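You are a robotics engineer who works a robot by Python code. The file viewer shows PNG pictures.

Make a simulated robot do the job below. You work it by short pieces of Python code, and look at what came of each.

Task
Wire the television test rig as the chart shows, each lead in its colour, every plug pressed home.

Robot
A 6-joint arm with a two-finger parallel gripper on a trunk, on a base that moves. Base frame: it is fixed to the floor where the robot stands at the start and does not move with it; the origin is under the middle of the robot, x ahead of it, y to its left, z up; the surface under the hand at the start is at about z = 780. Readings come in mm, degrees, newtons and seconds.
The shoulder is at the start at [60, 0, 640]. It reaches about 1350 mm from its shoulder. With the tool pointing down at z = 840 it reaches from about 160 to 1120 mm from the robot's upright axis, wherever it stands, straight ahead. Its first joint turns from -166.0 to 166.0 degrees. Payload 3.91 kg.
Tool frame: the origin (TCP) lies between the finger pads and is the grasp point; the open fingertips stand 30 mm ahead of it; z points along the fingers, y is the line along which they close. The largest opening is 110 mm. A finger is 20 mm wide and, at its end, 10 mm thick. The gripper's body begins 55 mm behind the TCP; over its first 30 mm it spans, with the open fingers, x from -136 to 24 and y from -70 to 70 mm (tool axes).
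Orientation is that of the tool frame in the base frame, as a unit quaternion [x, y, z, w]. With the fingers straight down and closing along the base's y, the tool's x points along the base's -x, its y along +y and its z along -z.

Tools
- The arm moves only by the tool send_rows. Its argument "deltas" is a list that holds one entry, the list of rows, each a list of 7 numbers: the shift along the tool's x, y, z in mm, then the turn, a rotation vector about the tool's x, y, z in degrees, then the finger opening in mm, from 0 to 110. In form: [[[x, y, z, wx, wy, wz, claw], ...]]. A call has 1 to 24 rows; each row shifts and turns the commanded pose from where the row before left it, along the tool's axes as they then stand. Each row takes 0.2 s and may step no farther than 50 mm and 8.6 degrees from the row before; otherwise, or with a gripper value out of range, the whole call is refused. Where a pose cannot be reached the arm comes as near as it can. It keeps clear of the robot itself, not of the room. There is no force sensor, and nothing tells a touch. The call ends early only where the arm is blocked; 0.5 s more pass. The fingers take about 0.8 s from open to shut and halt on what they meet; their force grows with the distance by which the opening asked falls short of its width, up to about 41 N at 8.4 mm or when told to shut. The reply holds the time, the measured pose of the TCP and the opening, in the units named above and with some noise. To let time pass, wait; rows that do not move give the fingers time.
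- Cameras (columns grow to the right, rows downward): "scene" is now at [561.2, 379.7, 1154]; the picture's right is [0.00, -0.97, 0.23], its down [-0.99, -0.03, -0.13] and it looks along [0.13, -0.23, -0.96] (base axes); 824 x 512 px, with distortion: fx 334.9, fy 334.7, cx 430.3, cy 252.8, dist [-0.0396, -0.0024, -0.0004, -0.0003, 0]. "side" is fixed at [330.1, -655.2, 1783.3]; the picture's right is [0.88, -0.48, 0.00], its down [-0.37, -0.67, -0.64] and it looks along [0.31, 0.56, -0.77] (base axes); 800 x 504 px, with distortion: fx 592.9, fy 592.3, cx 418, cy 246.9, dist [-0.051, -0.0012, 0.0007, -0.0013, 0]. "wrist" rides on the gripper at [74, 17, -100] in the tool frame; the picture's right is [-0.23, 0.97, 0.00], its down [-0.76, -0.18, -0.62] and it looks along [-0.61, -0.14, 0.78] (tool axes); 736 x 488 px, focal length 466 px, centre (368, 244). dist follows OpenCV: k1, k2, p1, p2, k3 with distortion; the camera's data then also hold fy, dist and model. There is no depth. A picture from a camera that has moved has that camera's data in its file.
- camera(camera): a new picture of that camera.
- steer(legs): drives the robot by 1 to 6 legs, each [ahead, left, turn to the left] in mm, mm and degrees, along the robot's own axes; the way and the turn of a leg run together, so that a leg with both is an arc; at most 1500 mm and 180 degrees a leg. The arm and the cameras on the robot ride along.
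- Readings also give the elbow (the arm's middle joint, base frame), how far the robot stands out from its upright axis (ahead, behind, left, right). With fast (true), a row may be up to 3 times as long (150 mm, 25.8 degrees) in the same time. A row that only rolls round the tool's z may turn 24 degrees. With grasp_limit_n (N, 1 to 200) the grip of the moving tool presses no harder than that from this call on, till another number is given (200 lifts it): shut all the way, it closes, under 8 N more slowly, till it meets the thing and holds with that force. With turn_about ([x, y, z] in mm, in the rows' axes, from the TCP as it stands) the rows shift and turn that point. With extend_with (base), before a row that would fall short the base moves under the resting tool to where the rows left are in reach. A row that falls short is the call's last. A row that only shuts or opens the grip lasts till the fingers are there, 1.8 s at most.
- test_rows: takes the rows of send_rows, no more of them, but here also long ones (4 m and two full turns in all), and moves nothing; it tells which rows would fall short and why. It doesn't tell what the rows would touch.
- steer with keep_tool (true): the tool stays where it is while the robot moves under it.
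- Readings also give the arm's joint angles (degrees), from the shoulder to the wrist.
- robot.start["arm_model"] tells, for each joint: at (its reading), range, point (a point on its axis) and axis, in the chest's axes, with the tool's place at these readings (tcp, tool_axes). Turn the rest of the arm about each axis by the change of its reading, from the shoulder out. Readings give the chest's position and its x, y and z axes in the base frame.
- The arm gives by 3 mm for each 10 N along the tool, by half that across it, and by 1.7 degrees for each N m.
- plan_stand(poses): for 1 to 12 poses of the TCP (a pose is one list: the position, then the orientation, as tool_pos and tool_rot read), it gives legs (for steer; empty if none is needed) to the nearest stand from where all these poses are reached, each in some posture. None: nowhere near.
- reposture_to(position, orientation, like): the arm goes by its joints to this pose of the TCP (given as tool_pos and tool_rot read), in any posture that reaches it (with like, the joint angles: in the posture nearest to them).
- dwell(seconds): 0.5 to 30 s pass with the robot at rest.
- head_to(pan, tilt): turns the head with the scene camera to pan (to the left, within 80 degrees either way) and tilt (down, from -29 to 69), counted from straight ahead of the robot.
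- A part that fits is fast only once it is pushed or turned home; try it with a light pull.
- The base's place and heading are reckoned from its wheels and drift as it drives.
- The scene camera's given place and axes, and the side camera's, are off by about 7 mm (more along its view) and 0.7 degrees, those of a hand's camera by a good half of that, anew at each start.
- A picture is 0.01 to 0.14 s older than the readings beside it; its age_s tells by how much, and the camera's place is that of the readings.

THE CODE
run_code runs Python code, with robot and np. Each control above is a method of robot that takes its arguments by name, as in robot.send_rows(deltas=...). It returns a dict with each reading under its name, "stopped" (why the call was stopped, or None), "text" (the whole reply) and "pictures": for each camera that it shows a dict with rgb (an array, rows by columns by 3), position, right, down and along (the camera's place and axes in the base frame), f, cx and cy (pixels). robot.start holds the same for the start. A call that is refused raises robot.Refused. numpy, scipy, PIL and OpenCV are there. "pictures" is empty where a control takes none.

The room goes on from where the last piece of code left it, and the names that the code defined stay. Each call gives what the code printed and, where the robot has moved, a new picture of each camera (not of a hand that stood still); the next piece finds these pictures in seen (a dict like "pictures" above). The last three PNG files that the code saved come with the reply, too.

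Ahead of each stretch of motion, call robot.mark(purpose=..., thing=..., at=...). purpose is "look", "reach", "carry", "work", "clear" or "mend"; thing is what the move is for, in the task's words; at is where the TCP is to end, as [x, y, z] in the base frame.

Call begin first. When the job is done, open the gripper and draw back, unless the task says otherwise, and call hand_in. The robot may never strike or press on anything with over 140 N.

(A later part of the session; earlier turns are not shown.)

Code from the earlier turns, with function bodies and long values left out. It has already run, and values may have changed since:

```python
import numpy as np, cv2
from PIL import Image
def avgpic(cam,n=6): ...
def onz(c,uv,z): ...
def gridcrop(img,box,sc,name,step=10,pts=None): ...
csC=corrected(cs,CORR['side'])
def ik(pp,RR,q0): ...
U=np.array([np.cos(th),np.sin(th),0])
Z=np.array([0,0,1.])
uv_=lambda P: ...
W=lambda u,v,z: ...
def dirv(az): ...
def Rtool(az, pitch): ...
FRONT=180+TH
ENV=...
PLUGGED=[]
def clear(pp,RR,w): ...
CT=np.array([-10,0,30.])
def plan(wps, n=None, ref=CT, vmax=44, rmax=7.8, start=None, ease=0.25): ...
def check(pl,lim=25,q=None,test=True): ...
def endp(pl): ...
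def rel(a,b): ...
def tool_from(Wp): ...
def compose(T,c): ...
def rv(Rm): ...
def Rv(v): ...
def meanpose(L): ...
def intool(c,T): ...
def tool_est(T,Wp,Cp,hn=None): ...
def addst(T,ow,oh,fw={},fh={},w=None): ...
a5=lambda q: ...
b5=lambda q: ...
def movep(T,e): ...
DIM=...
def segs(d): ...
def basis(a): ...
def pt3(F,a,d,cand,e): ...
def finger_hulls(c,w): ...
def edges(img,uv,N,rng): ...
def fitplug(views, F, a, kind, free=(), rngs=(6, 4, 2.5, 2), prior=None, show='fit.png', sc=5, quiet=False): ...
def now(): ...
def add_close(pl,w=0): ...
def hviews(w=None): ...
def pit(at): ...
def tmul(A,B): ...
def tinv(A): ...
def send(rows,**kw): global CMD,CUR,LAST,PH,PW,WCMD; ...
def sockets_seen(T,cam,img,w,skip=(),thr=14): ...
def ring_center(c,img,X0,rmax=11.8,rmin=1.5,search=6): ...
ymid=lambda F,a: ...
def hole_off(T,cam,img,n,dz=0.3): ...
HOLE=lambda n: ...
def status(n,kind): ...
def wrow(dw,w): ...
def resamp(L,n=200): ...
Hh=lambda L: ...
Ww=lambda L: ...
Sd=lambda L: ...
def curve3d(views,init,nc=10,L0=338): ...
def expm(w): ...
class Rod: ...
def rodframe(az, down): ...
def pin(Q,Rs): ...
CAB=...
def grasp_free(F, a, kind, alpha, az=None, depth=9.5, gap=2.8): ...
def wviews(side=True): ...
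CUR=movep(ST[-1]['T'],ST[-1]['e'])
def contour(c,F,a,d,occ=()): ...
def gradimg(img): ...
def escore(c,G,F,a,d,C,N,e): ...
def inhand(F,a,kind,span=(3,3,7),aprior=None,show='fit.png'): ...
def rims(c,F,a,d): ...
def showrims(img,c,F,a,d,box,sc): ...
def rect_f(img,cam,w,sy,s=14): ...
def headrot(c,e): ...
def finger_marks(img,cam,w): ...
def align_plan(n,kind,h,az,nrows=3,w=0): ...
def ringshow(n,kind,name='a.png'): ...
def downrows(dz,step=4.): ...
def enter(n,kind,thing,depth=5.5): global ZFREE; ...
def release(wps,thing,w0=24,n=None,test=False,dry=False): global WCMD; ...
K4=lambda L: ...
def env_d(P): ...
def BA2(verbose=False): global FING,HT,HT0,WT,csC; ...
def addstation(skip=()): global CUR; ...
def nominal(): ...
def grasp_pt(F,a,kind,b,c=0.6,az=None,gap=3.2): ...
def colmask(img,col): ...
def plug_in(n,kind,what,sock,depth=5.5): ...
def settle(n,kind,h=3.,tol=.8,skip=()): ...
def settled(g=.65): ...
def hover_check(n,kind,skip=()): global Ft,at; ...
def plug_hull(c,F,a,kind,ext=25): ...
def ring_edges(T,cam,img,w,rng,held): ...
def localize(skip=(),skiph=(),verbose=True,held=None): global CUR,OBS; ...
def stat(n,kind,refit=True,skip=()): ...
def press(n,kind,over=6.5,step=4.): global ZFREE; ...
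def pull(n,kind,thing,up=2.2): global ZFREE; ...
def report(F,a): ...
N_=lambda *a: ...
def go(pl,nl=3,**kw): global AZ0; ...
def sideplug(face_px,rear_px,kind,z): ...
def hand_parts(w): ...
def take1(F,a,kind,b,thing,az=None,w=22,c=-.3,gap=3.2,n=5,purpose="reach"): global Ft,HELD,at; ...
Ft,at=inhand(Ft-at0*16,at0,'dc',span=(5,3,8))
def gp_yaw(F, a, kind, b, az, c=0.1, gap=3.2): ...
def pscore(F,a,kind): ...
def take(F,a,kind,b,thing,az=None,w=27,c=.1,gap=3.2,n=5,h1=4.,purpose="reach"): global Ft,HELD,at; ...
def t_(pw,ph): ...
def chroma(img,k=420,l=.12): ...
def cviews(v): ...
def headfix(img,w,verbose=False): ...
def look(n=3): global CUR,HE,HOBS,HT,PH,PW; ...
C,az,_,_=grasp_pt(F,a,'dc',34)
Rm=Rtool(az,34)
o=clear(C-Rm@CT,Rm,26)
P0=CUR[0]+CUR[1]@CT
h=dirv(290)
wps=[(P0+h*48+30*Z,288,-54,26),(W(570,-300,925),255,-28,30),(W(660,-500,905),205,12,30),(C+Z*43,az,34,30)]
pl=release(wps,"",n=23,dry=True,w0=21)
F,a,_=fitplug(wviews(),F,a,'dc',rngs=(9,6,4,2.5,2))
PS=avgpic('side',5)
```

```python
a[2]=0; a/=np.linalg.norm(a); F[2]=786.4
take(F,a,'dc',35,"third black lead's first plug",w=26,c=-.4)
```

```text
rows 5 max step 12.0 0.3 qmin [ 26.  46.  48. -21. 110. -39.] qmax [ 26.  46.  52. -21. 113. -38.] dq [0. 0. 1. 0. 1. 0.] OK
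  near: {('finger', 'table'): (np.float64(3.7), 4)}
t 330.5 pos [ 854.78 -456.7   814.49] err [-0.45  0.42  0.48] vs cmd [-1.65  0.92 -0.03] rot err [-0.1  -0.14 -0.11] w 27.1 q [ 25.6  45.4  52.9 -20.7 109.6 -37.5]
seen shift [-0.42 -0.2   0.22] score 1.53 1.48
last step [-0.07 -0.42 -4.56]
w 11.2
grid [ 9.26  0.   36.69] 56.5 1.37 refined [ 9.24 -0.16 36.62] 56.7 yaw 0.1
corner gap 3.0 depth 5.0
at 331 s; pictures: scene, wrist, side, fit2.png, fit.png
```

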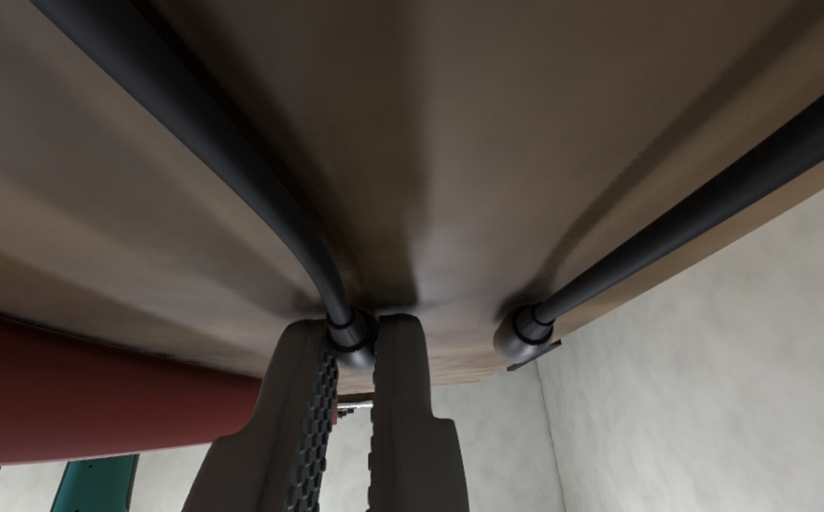

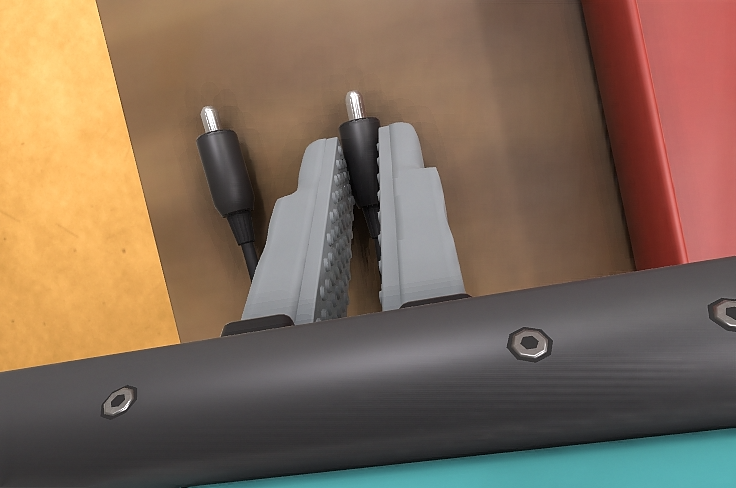

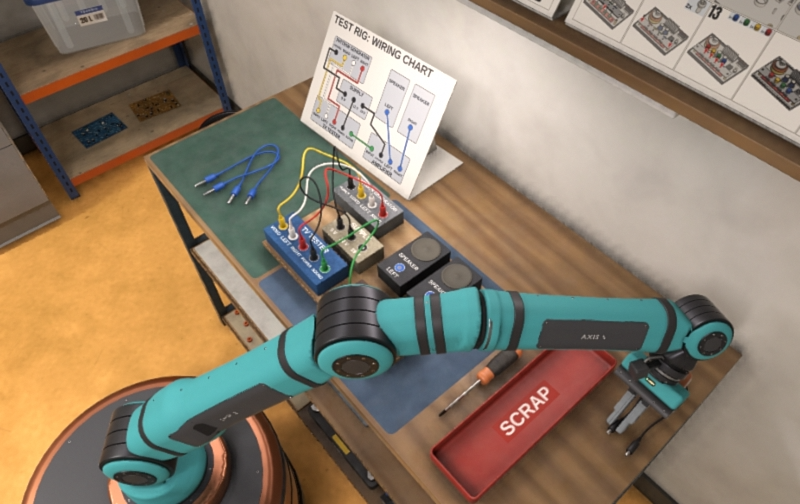

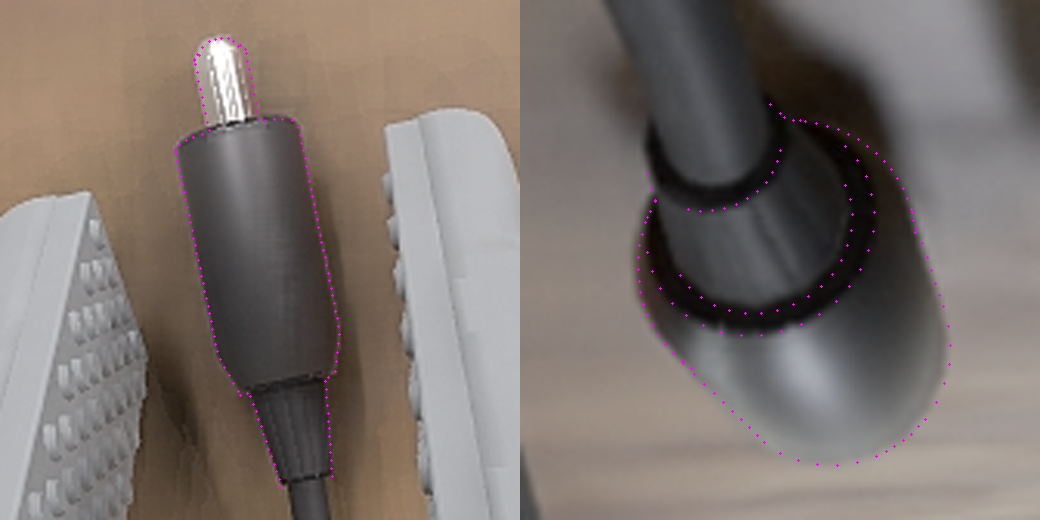

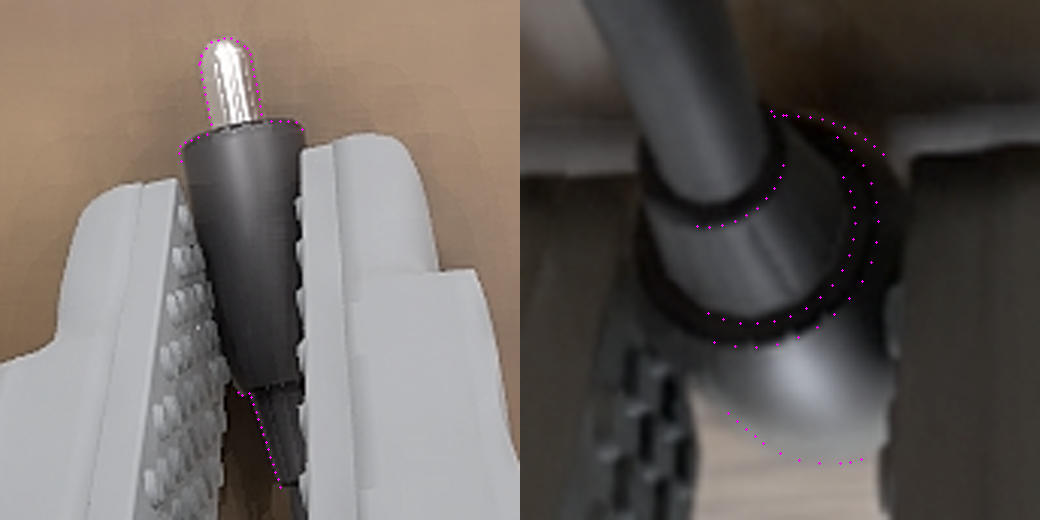

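```python
pt_=pit(at)
wps=[(W(712,-625,830),190,30,0),(W(712,-628,950),190,2,0),(W(705,-620,1085),191,-30,0),(W(700,-530,1145),FRONT,-48,0),(W(698,-380,1148),FRONT,pt_,0),(W(698,-249,1138),FRONT,pt_,0)]
pl=plan(wps,ref=Ft,n=24,start=nominal(),ease=.28); check(pl,test=False,lim=30)
rw=np.array(pl['rows'])
if np.linalg.norm(rw[:,:3],axis=1).max()<49.8 and np.linalg.norm(rw[:,3:6],axis=1).max()<8.55:
    robot.mark(purpose="carry",thing="third black lead, first plug to the amplifier's POWER socket",at=endp(pl)); go(pl,1)
    ims=[]
    for i in range(4):
        P1=robot.camera(camera='side')['pictures']['side']; ims.append(gridcrop((255*(P1['rgb']/255.)**.7).astype(np.uint8),(420,230,500,310),5,None))
    Image.fromarray(np.hstack(ims)).save('a.png')
```

```text
rows 24 max step 44.8 8.0 qmin [ 16.  -9.  50. -21.  42. -57.] qmax [ 37.  46.  99.  44. 110. -38.] dq [3. 5. 7. 7. 5. 3.] OK
  near: {('finger', 'table'): (np.float64(5.4), 0), ('head', 'table'): (np.float64(17.2), 0)}
t 337.3 pos [ 710.86 -102.65 1166.84] err [ 1.15 -0.48  1.02] vs cmd [-0.45 -1.28  2.42] rot err [ 0.13  0.01 -0.35] w 10.7 q [ 16.   -9.1  98.9  35.4  42.4 -43.7]
at 340 s; pictures: scene, wrist, side, a.png
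```

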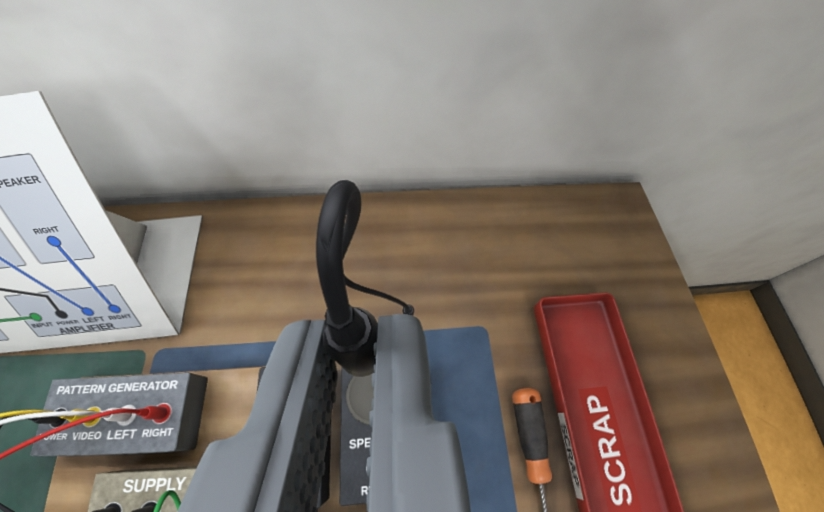

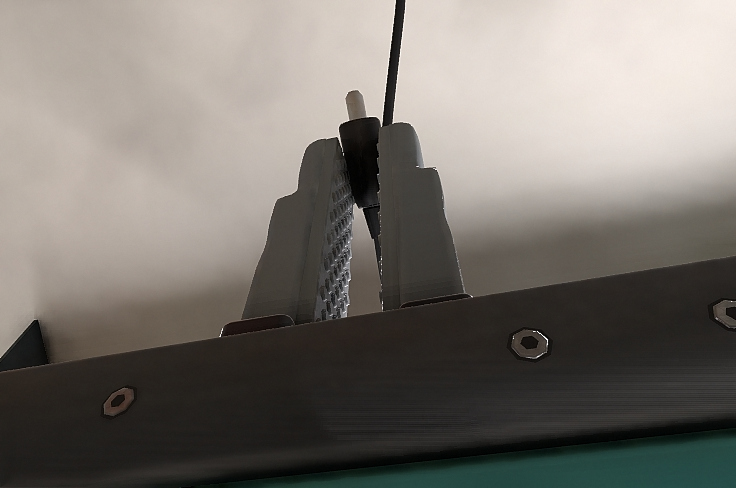

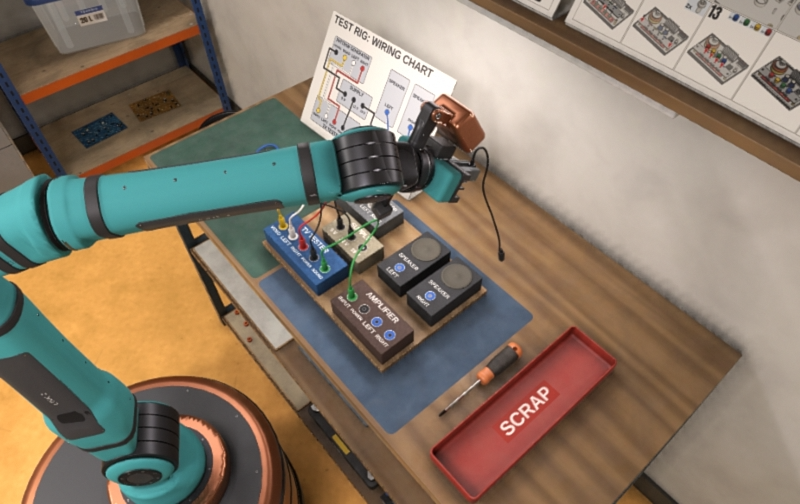

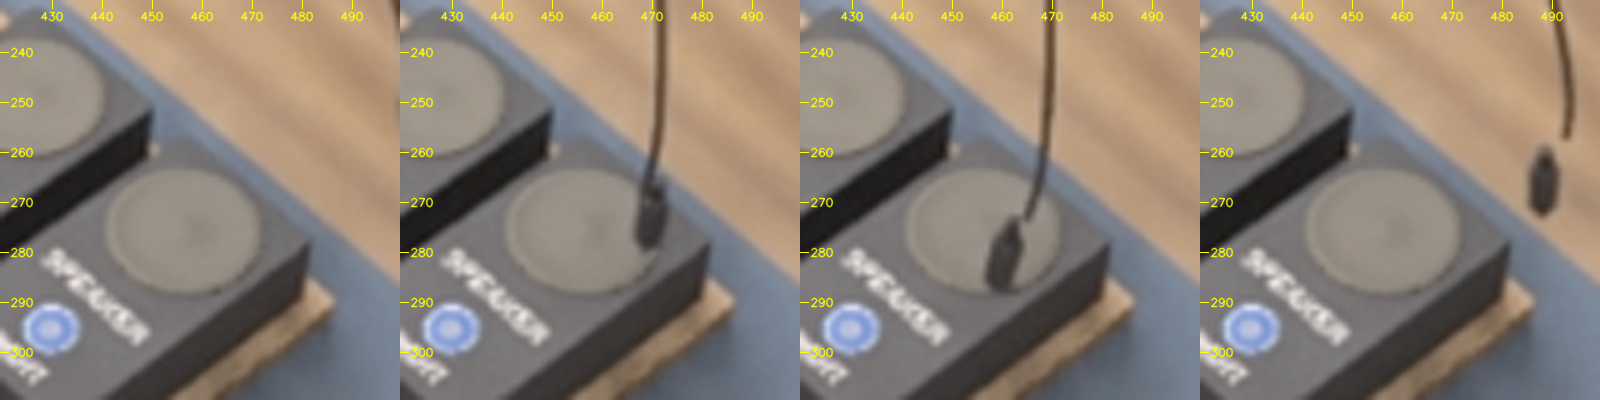

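```python
robot.dwell(seconds=6)
def swing(box,n=8,sc=4):
    ims=[];ts=[]
    for i in range(n):
        r=robot.camera(camera='side'); P1=r['pictures']['side']; ts.append(r['t']); ims.append(gridcrop((255*(P1['rgb']/255.)**.7).astype(np.uint8),box,sc,None))
    Image.fromarray(np.vstack([np.hstack(ims[:n//2]),np.hstack(ims[n//2:])])).save('a.png'); print(ts)
swing((435,235,515,305))
```

```text
Traceback (most recent call last):
  File "code161", line 7, in <module>
    swing((435,235,515,305))
    ~~~~~^^^^^^^^^^^^^^^^^^^
  File "code161", line 5, in swing
    r=robot.camera(camera='side'); P1=r['pictures']['side']; ts.append(r['t']); ims.append(gridcrop((255*(P1['rgb']/255.)**.7).astype(np.uint8),box,sc,None))
                                                                       ~^^^^^
KeyError: 't'
at 351 s; pictures: scene, wrist, side
```

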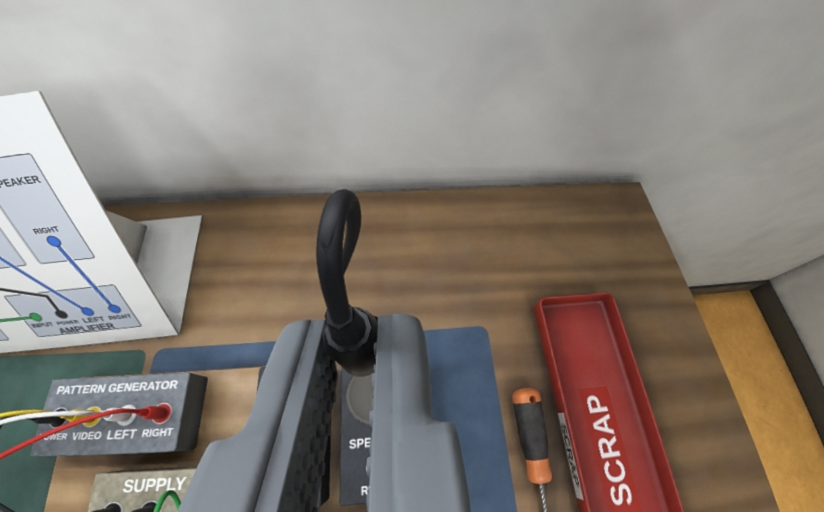

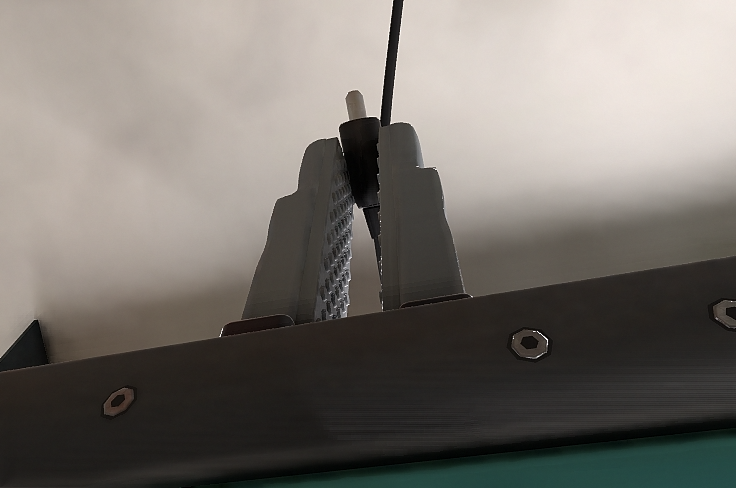

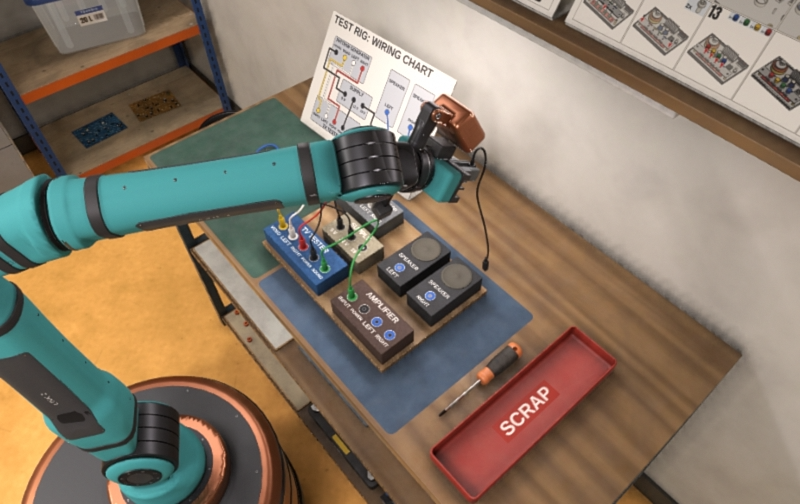

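```python
def swing(box,n=8,sc=4):
    ims=[]
    for i in range(n):
        r=robot.camera(camera='side'); P1=r['pictures']['side']; ims.append(gridcrop((255*(P1['rgb']/255.)**.7).astype(np.uint8),box,sc,None))
    Image.fromarray(np.vstack([np.hstack(ims[:n//2]),np.hstack(ims[n//2:])])).save('a.png')
swing((435,235,515,305),n=6,sc=5)
for z in (850,865): print(uv_(onz(csC,[(478,274)],z)[0]))
```

```text
[ 740.14 -255.77  850.  ]
[ 731.22 -263.09  865.  ]
at 353 s; pictures: a.png
```

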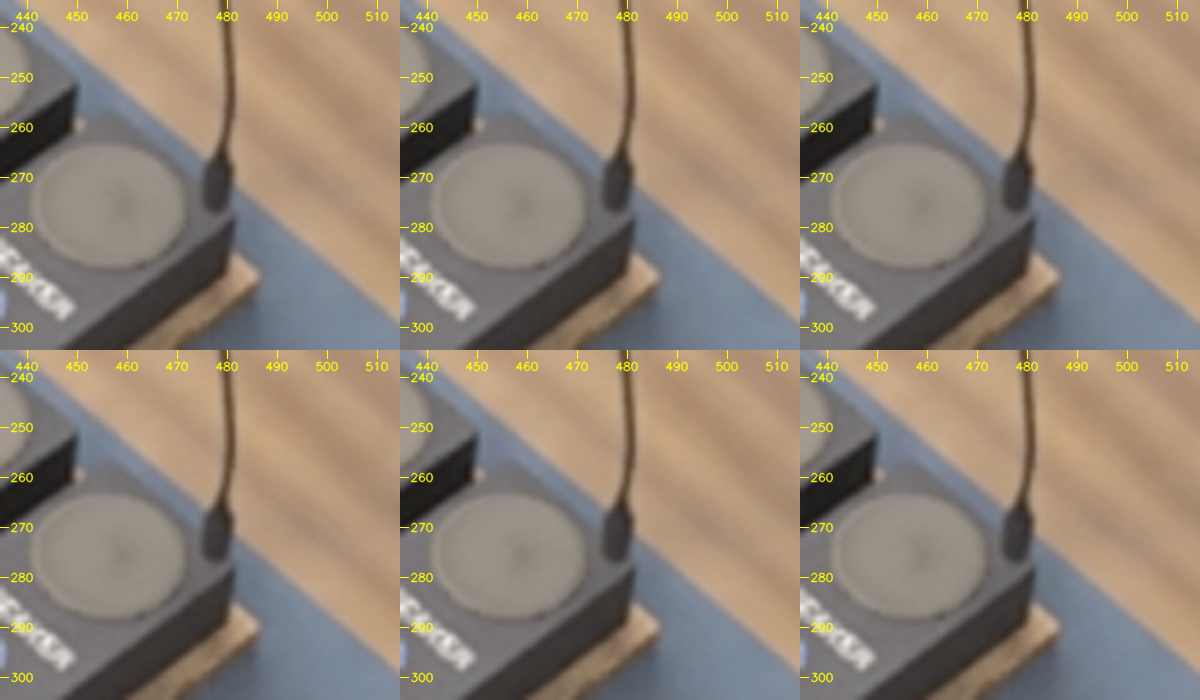

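```python
hov=HOLE('amP')+Z*(DIM['dc']['lp']+6.5)
wps=[(W(687,-230,1121),FRONT,pt_,0),(W(686,-212,1098),FRONT,pt_,0),(W(688,-165,1066),FRONT,pt_,0),(W(680,-120,1016),FRONT,pt_,0),(W(645,-114,966),FRONT,pt_,0),(W(586,-140,924),FRONT,pt_,0),(W(537,-159,890),FRONT,pt_,0),(hov,FRONT,pt_,0)]
pl=plan(wps,ref=Ft,n=24,start=nominal(),ease=.36); check(pl,test=False,lim=22)
robot.mark(purpose="carry",thing="third black lead, first plug to the amplifier's POWER socket",at=endp(pl)); go(pl)
hover_check('amP','dc')
```

```text
rows 24 max step 27.2 0.0 qmin [  2. -25.  99.  29.  21. -83.] qmax [ 17.  -9. 141.  69.  42. -34.] dq [3. 2. 3. 6. 3. 7.] OK
  near: {('finger', 'plug_amI'): (np.float64(17.5), 19), ('finger', 'am'): (np.float64(19.1), 23)}
t 358.2 pos [521.62 -53.38 879.13] err [-0.43  0.89 -0.28] vs cmd [-2.03  0.09  1.12] rot err [ 0.17 -0.01  0.03] w 10.7 q [ 17.1 -24.3 141.4  69.1  26.  -84. ]
grid [ 9.5  -0.16 36.68] 57.7 1.44 refined [ 9.47  0.15 36.27] 58.0 yaw 0.4
loc [-0.32  0.37 -0.6  -0.1  -0.07 -0.05] pts [254, 259] med px 0.26 inl 0.89 bias [-0.01 -0.15] ['amI', 'amL', 'amP', 'amR', 'pgL', 'pgR', 's12', 's19', 'spL', 'spR', 'tvS']
tip-hole uvz [-1.04  1.79  5.66] face [-0.84  1.72 15.25] lean deg [-1.19  0.42]
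at 358 s; pictures: scene, wrist, side, fit.png, a.png
```

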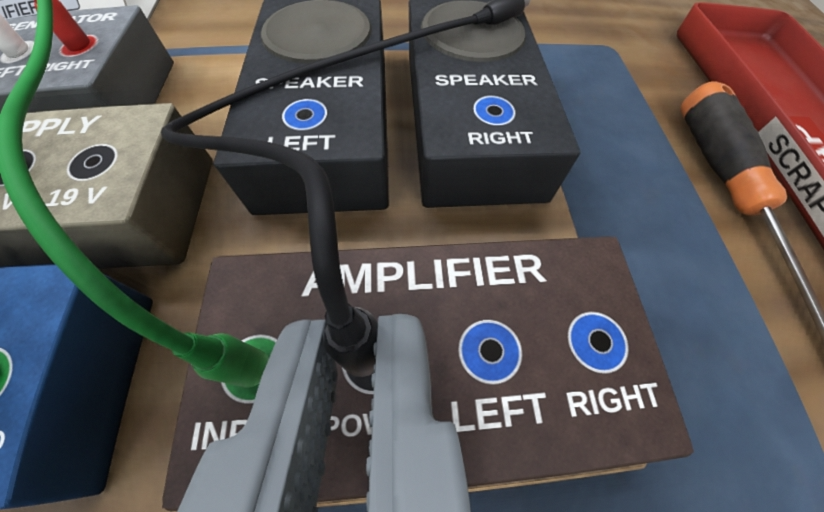

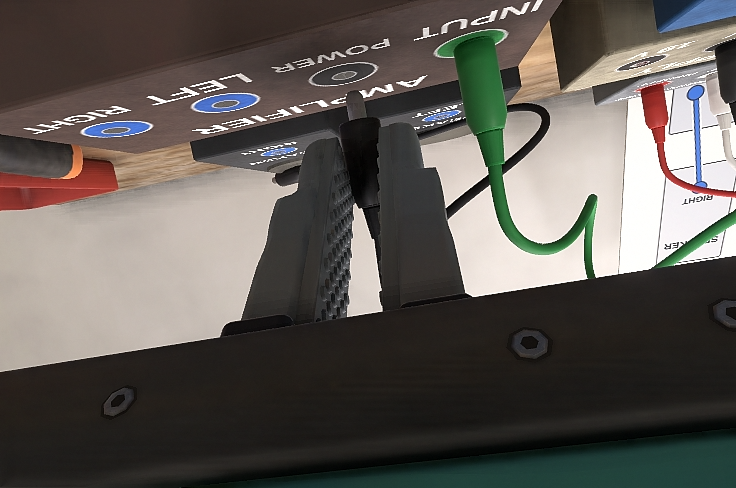

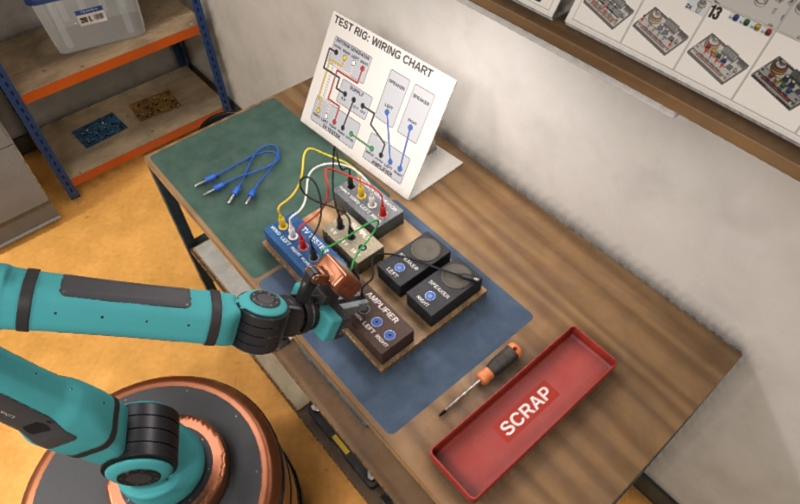

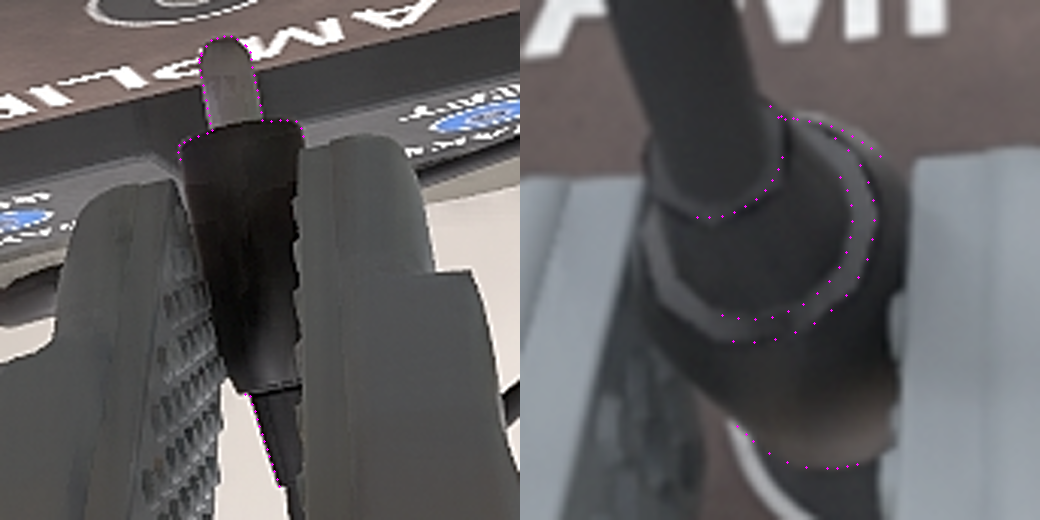

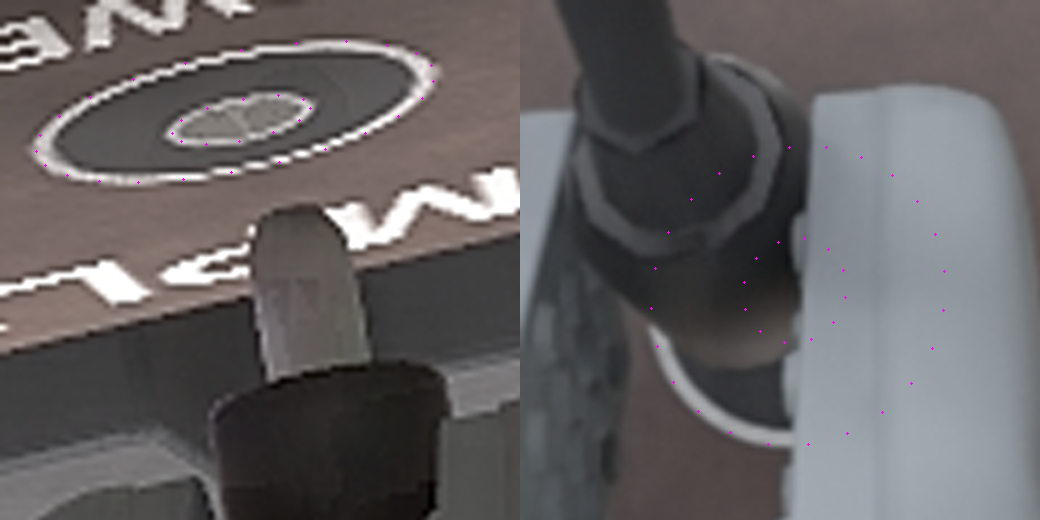

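```python
ok=plug_in('amP','dc','black',"the amplifier's POWER socket")
PS=avgpic('side',8); gridcrop((255*(PS['rgb']/255.)**.6).astype(np.uint8),(340,220,500,330),7,'b.png')
```

```text
tip-hole uvz [-1.04  1.79  5.66] face [-0.84  1.72 15.25] lean deg [-1.19  0.42]
tip-hole uvz [-0.27  1.59  3.41] face [-0.07  1.53 13.01] lean deg [-1.22  0.41]
tip-hole uvz [0.41 1.47 3.17] face [ 0.62  1.4  12.76] lean deg [-1.24  0.39]
tip-hole uvz [0.27 0.25 1.23] face [ 0.48  0.17 10.83] lean deg [-1.23  0.44]
tip-hole uvz [0.27 0.25 1.23] face [ 0.48  0.17 10.83] lean deg [-1.23  0.44]
  grip shift [ 0.1 -0.   0.1] turn -0.0
tip-hole uvz [-0.24  0.01 -3.57] face [-0.1  -0.09  6.03] lean deg [-0.8   0.63]
  give 1.9
  grip shift [0.1 0.1 0.2] turn -0.0
tip-hole uvz [-0.18  0.23 -9.23] face [-0.15  0.15  0.37] lean deg [-0.16  0.43]
  give 6.9
  grip shift [ 0.1 -0.   0.2] turn 0.0
tip-hole uvz [-0.38  0.25 -9.1 ] face [-0.13  0.17  0.49] lean deg [-1.47  0.51]
  give -1.7
HOME
at 363 s; pictures: scene, wrist, side, a.png, b.png
```

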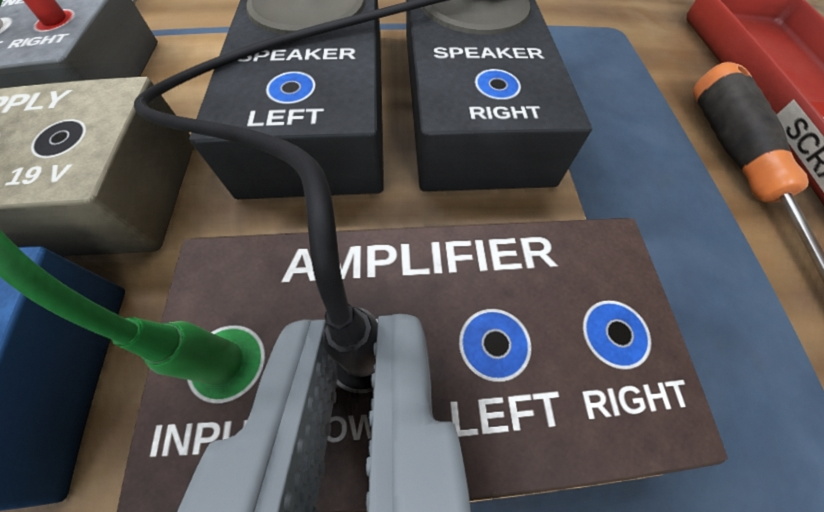

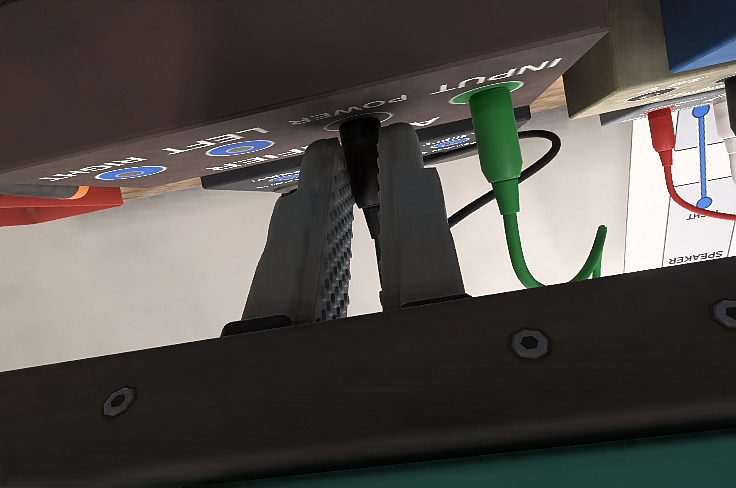

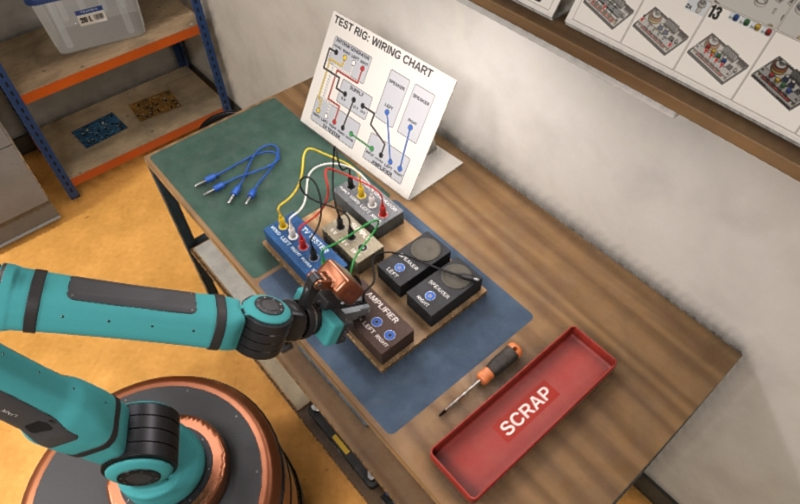

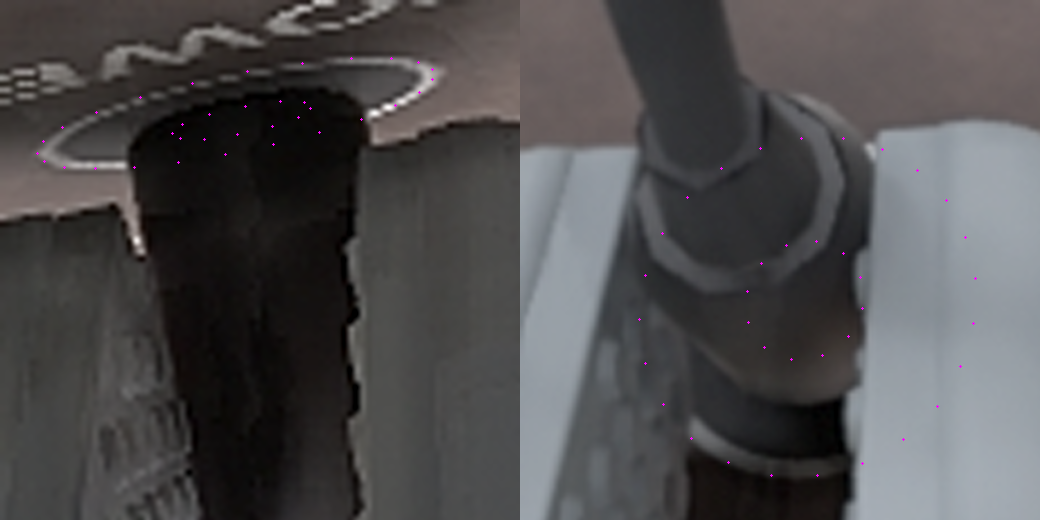

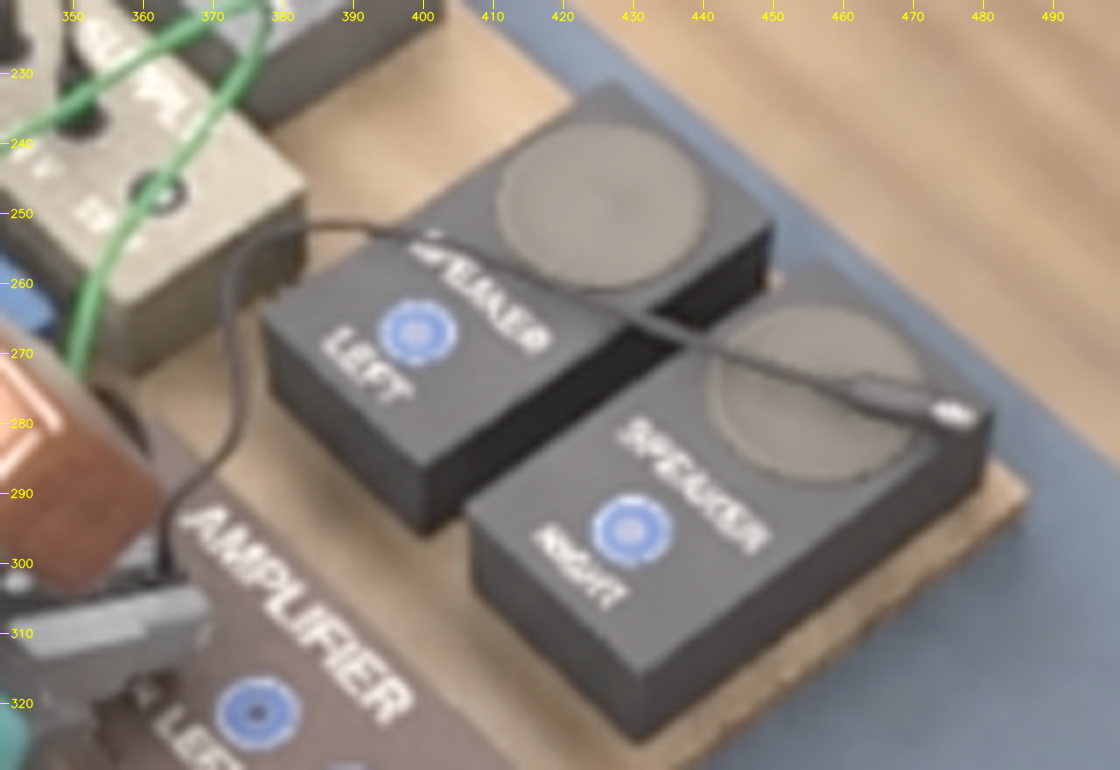

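```python
PLUGGED.append('amP'); HELD=None
F,a=sideplug((473,277.7),(461,275.2),'dc',841.8)
CAB['black3']=resamp([W(525,-161,872),W(532,-160,897),W(565,-152,895),W(595,-125,878),W(612,-95,858),W(635,-85,840),W(665,-115,838),W(695,-175,839)],70)
C,az,_,_=grasp_pt(F,a,'dc',35,az=297)
Rm=Rtool(az,35); o=clear(C-Rm@CT,Rm,26); print({k:round(v,1) for k,v in o.items() if v<30})
P0=CUR[0]+CUR[1]@CT
wps=[(P0-42*U+27*Z,FRONT,-53,24),(W(490,-200,930),205,-34,30),(W(620,-262,940),252,2,30),(C+Z*42,az,35,30)]
pl=release(wps,"",n=23,dry=True,w0=22)
```

```text
plug uvz [ 730.47 -252.52  841.8 ] heading 315.8 up 0.0
{('finger', 'sr'): np.float64(-1.4), ('head', 'sl'): np.float64(9.7), ('head', 'cab_black3'): np.float64(2.2), ('bracket', 'cab_green'): np.float64(15.6)}
rows 24 max step 27.8 8.4 qmin [ -3. -28.  97. -37.  25. -97.] qmax [ 24.   6. 142.  72.  80. -62.] dq [ 2.  4.  5. 12.  8. 10.] OK
  near: {('finger', 'plug_amP'): (np.float64(2.5), 1), ('finger', 'am'): (np.float64(3.4), 0), ('finger', 'plug_amI'): (np.float64(7.6), 2), ('finger', 'cab_black3'): (np.float64(11.8), 0), ('finger', 'cab_green'): (np.float64(18.1), 0)}
at 363 s; pictures: none, as the robot has not moved
```

```python
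robot.mark(purpose="reach",thing="third black lead's second plug",at=endp(pl)); go(pl); localize()
F,a,_=fitplug(wviews(),F,a,'dc',rngs=(9,6,4,2.5,2)); report(F,a)
```

```text
t 368.2 pos [750.46 -73.55 910.41] err [ 0.78 -2.09  2.  ] vs cmd [-1.27  1.36  1.  ] rot err [-0.01 -0.1  -0.32] w 29.7 q [ -2.8   5.7 104.4 -37.4  59.8 -97.4]
loc [-0.22 -0.23  0.74 -0.06 -0.01  0.01] pts [36, 12] med px 0.23 inl 0.94 bias [-0.45  1.64] ['spR']
fit F [768.52 -94.95 841.27] axis [ 0.69 -0.72 -0.01] n [101, 157] med res px 0.25 {}
plug uvz [ 731.48 -254.12  841.27] heading 313.6 up -0.4
at 368 s; pictures: scene, wrist, side, fit.png
```

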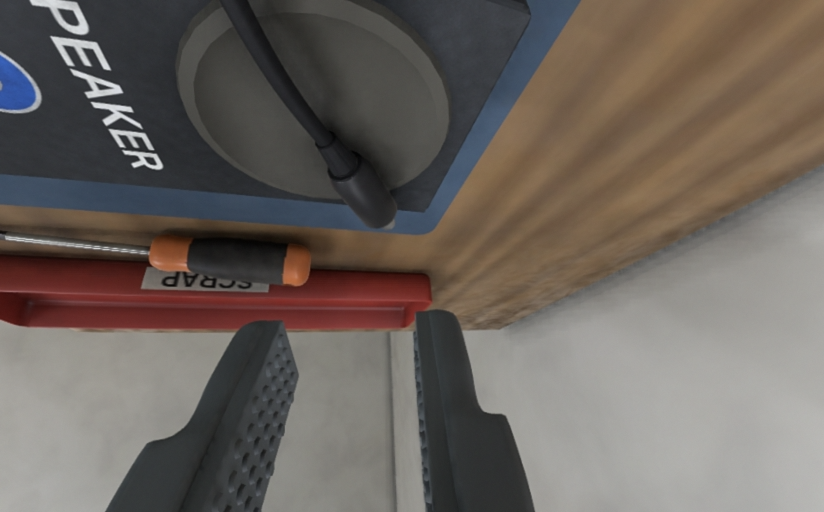

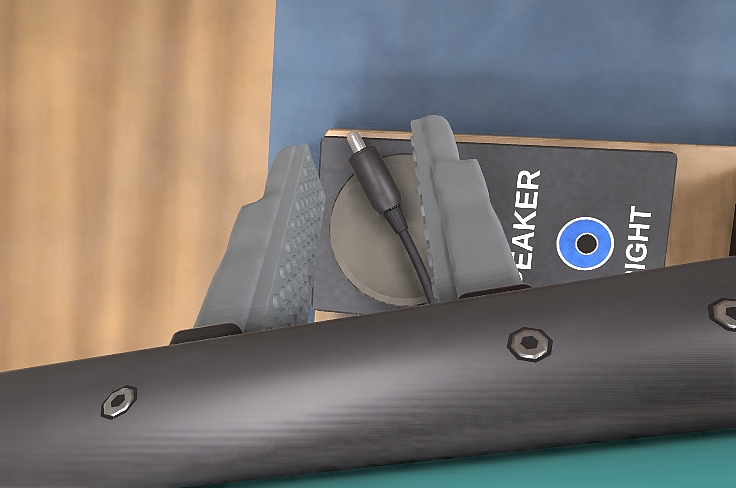

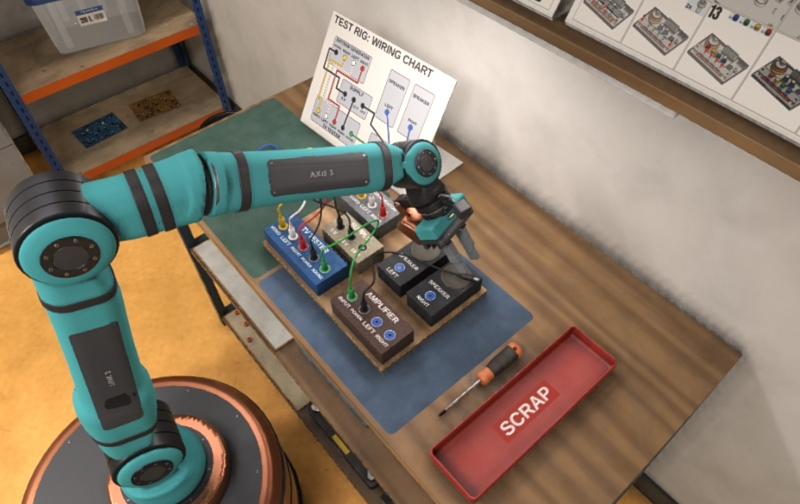

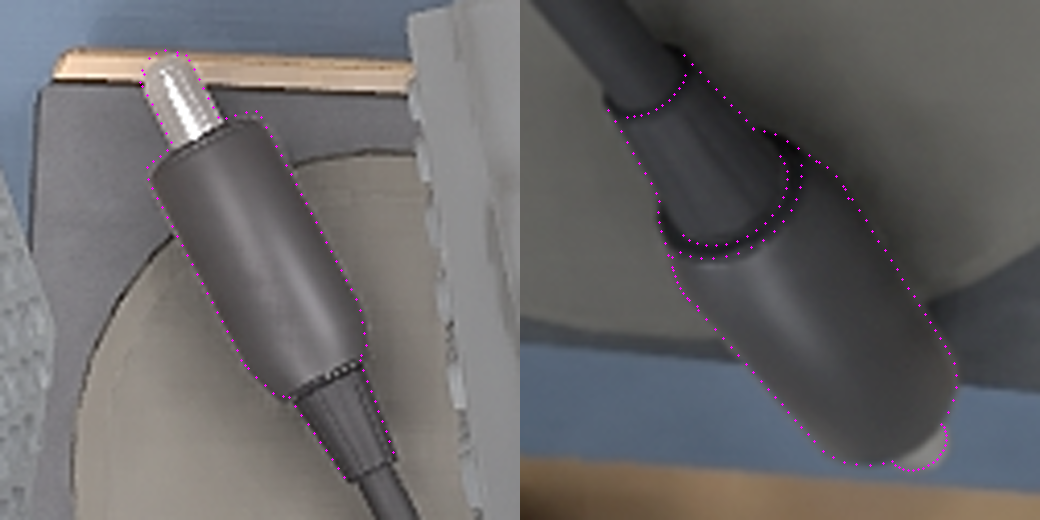

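```python
ENV['sl']=(ENV['sl'][0],(749.5,-90,836)); ENV['sr']=(ENV['sr'][0],(749.5,-182,836))
take(F,a,'dc',36,"third black lead's second plug",az=298,w=27,c=0.0,gap=2.8)
```

```text
rows 5 max step 11.1 0.4 qmin [ -3.   6. 105. -40.  56. -97.] qmax [ -3.   7. 108. -38.  59. -94.] dq [0. 0. 1. 1. 1. 1.] OK
  near: {('finger', 'sr'): (np.float64(3.0), 4), ('head', 'cab_black3'): (np.float64(3.6), 4)}
t 369.6 pos [752.25 -71.13 867.28] err [ 0.42  1.01 -1.91] vs cmd [-1.24  1.52 -0.06] rot err [ 0.29  0.08 -0.02] w 27.1 q [ -3.1   6.9 107.8 -39.9  55.6 -94.5]
seen shift [-0.27  0.58 -0.  ] score 1.36 1.34
last step [-0.64 -0.58 -2.22]
w 10.6
grid [10.58  0.   38.25] 54.1 1.35 refined [10.68  0.39 38.1 ] 54.7 yaw 1.2
corner gap 5.2 depth 5.3
at 370 s; pictures: scene, wrist, side, fit2.png, fit.png
```

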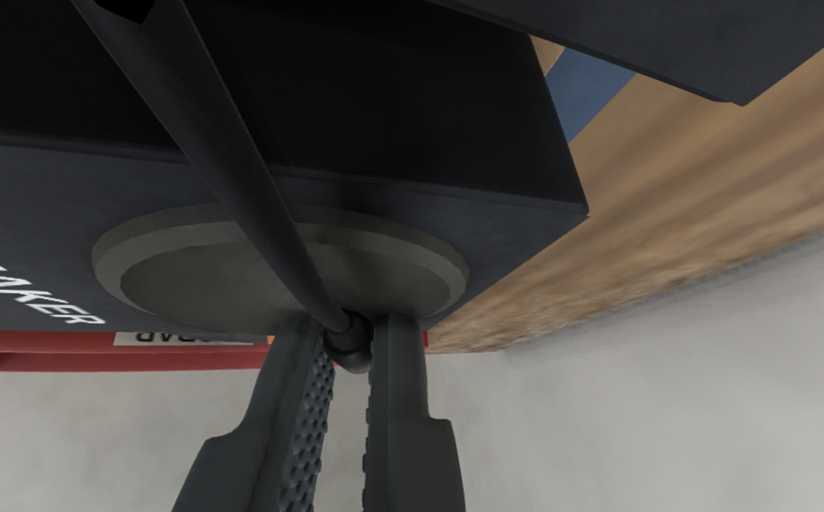

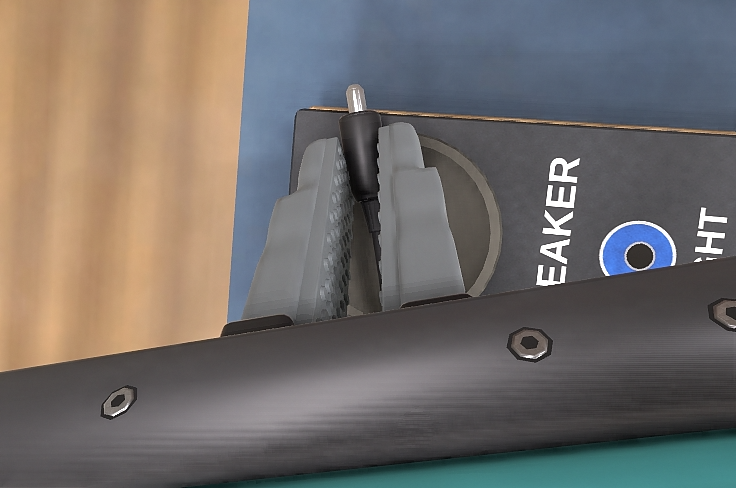

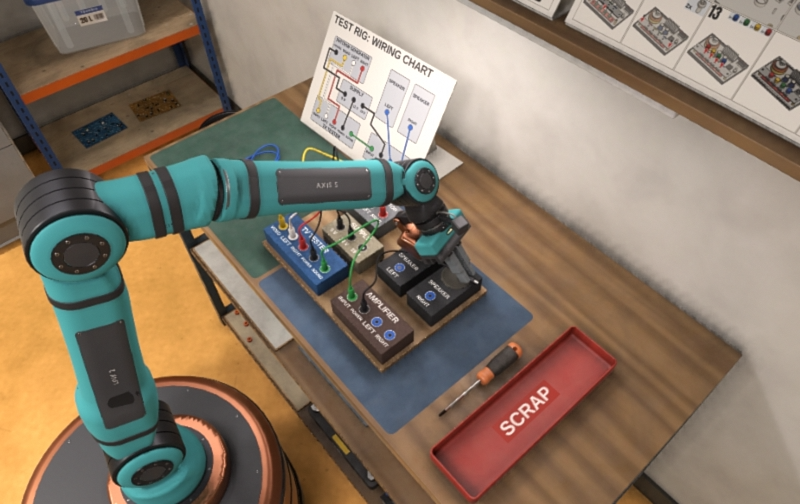

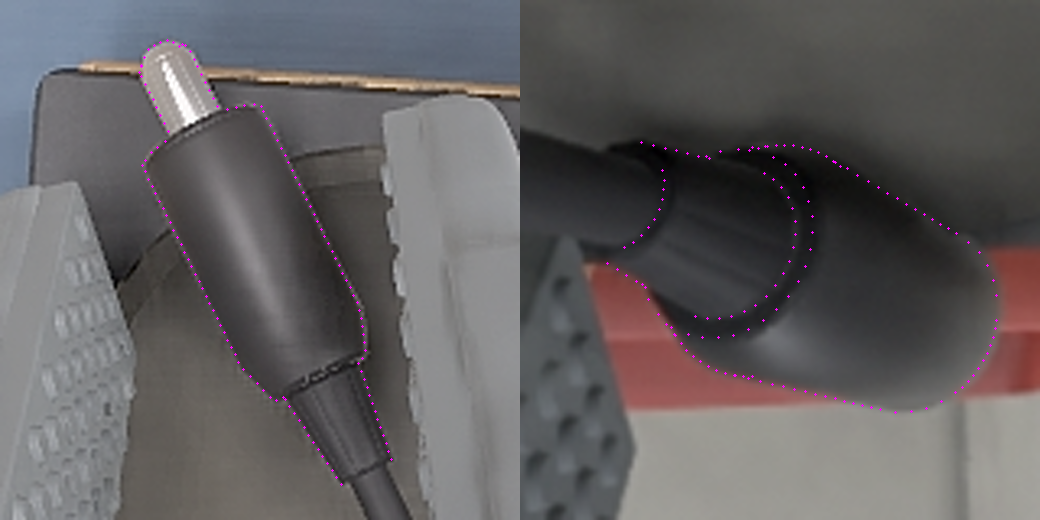

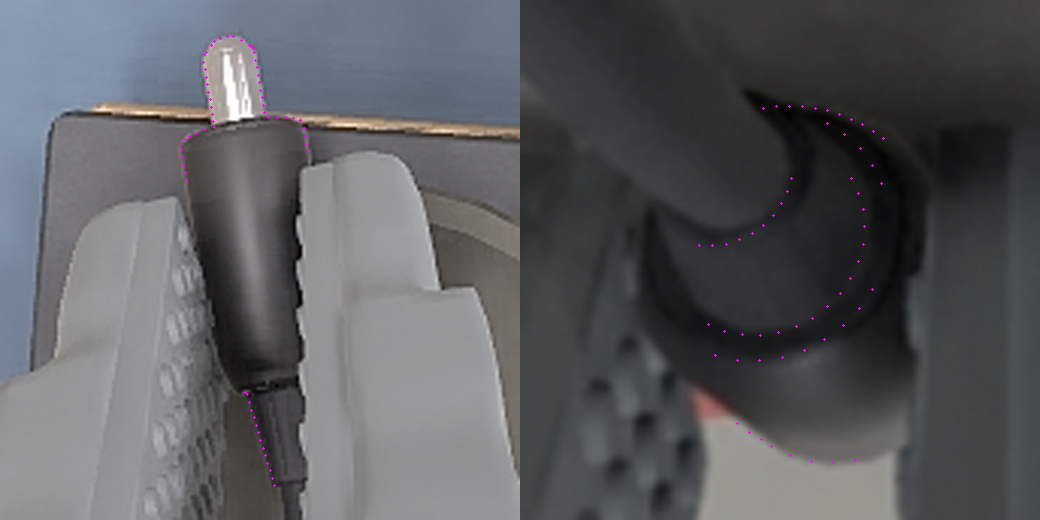

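```python
pt_=pit(at); CAB.pop('black3',None)
for p,z in (((377,221),890),((377,221),905),((377,221),920),((362,247),900),((350,275),900)): print(uv_(onz(csC,[p],z)[0]))
hov=HOLE('s19')+Z*(DIM['dc']['lp']+7)
wps=[(W(724,-246,888),297,17,0),(W(682,-215,962),294,-20,0),(W(632,-155,985),290,-48,0),(W(620,-108,925),288,pt_,0),(W(618,-88,872),288,pt_,0),(W(617,-60,855),288,pt_,0),(hov,288,pt_,0)]
pl=plan(wps,ref=Ft,n=24,start=nominal(),ease=.28); check(pl,test=False,lim=25)
```

```text
[657.4  -42.58 890.  ]
[649.47 -53.79 905.  ]
[641.54 -64.99 920.  ]
[587.33 -84.28 900.  ]
[ 528.48 -123.57  900.  ]
rows 24 max step 37.9 6.7 qmin [  -3.    7.   87.  -39.   56. -129.] qmax [ 15.  10. 112.  47. 107. -95.] dq [2. 1. 5. 7. 5. 4.] OK
  near: {('finger', 'cab_green'): (np.float64(0.1), 23), ('finger', 'sr'): (np.float64(2.3), 0), ('body', 'cab_green'): (np.float64(9.1), 23), ('head', 'sl'): (np.float64(12.7), 0), ('bracket', 'cab_green'): (np.float64(13.6), 0), ('finger', 'su'): (np.float64(21.8), 23), ('finger', 'plug_s12'): (np.float64(24.6), 23)}
at 370 s; pictures: none, as the robot has not moved
```

```python
robot.mark(purpose="carry",thing="third black lead, second plug to the supply's 19 V socket",at=endp(pl)); go(pl)
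hover_check('s19','dc')
```

```text
t 375.5 pos [618.99  67.69 884.03] err [-0.27  0.66  1.21] vs cmd [-1.87 -0.14  2.61] rot err [ 0.18  0.07 -0.14] w 10.6 q [   8.6    6.3  112.2   47.2   92.5 -128.2]
grid [10.85  0.38 37.41] 56.2 1.55 refined [10.97  0.18 37.59] 56.2 yaw 0.4
loc [ 0.11  0.07 -0.97  0.64  0.14  0.14] pts [150, 227] med px 0.33 inl 0.8 bias [-0.39 -0.11] ['pgL', 'pgP', 'pgR', 'pgV', 's12', 's19', 's5', 'tvL', 'tvP', 'tvR', 'tvS', 'tvV']
tip-hole uvz [0.2  0.53 7.65] face [ 0.25  0.64 17.25] lean deg [-0.29 -0.67]
at 376 s; pictures: scene, wrist, side, fit.png, a.png
```

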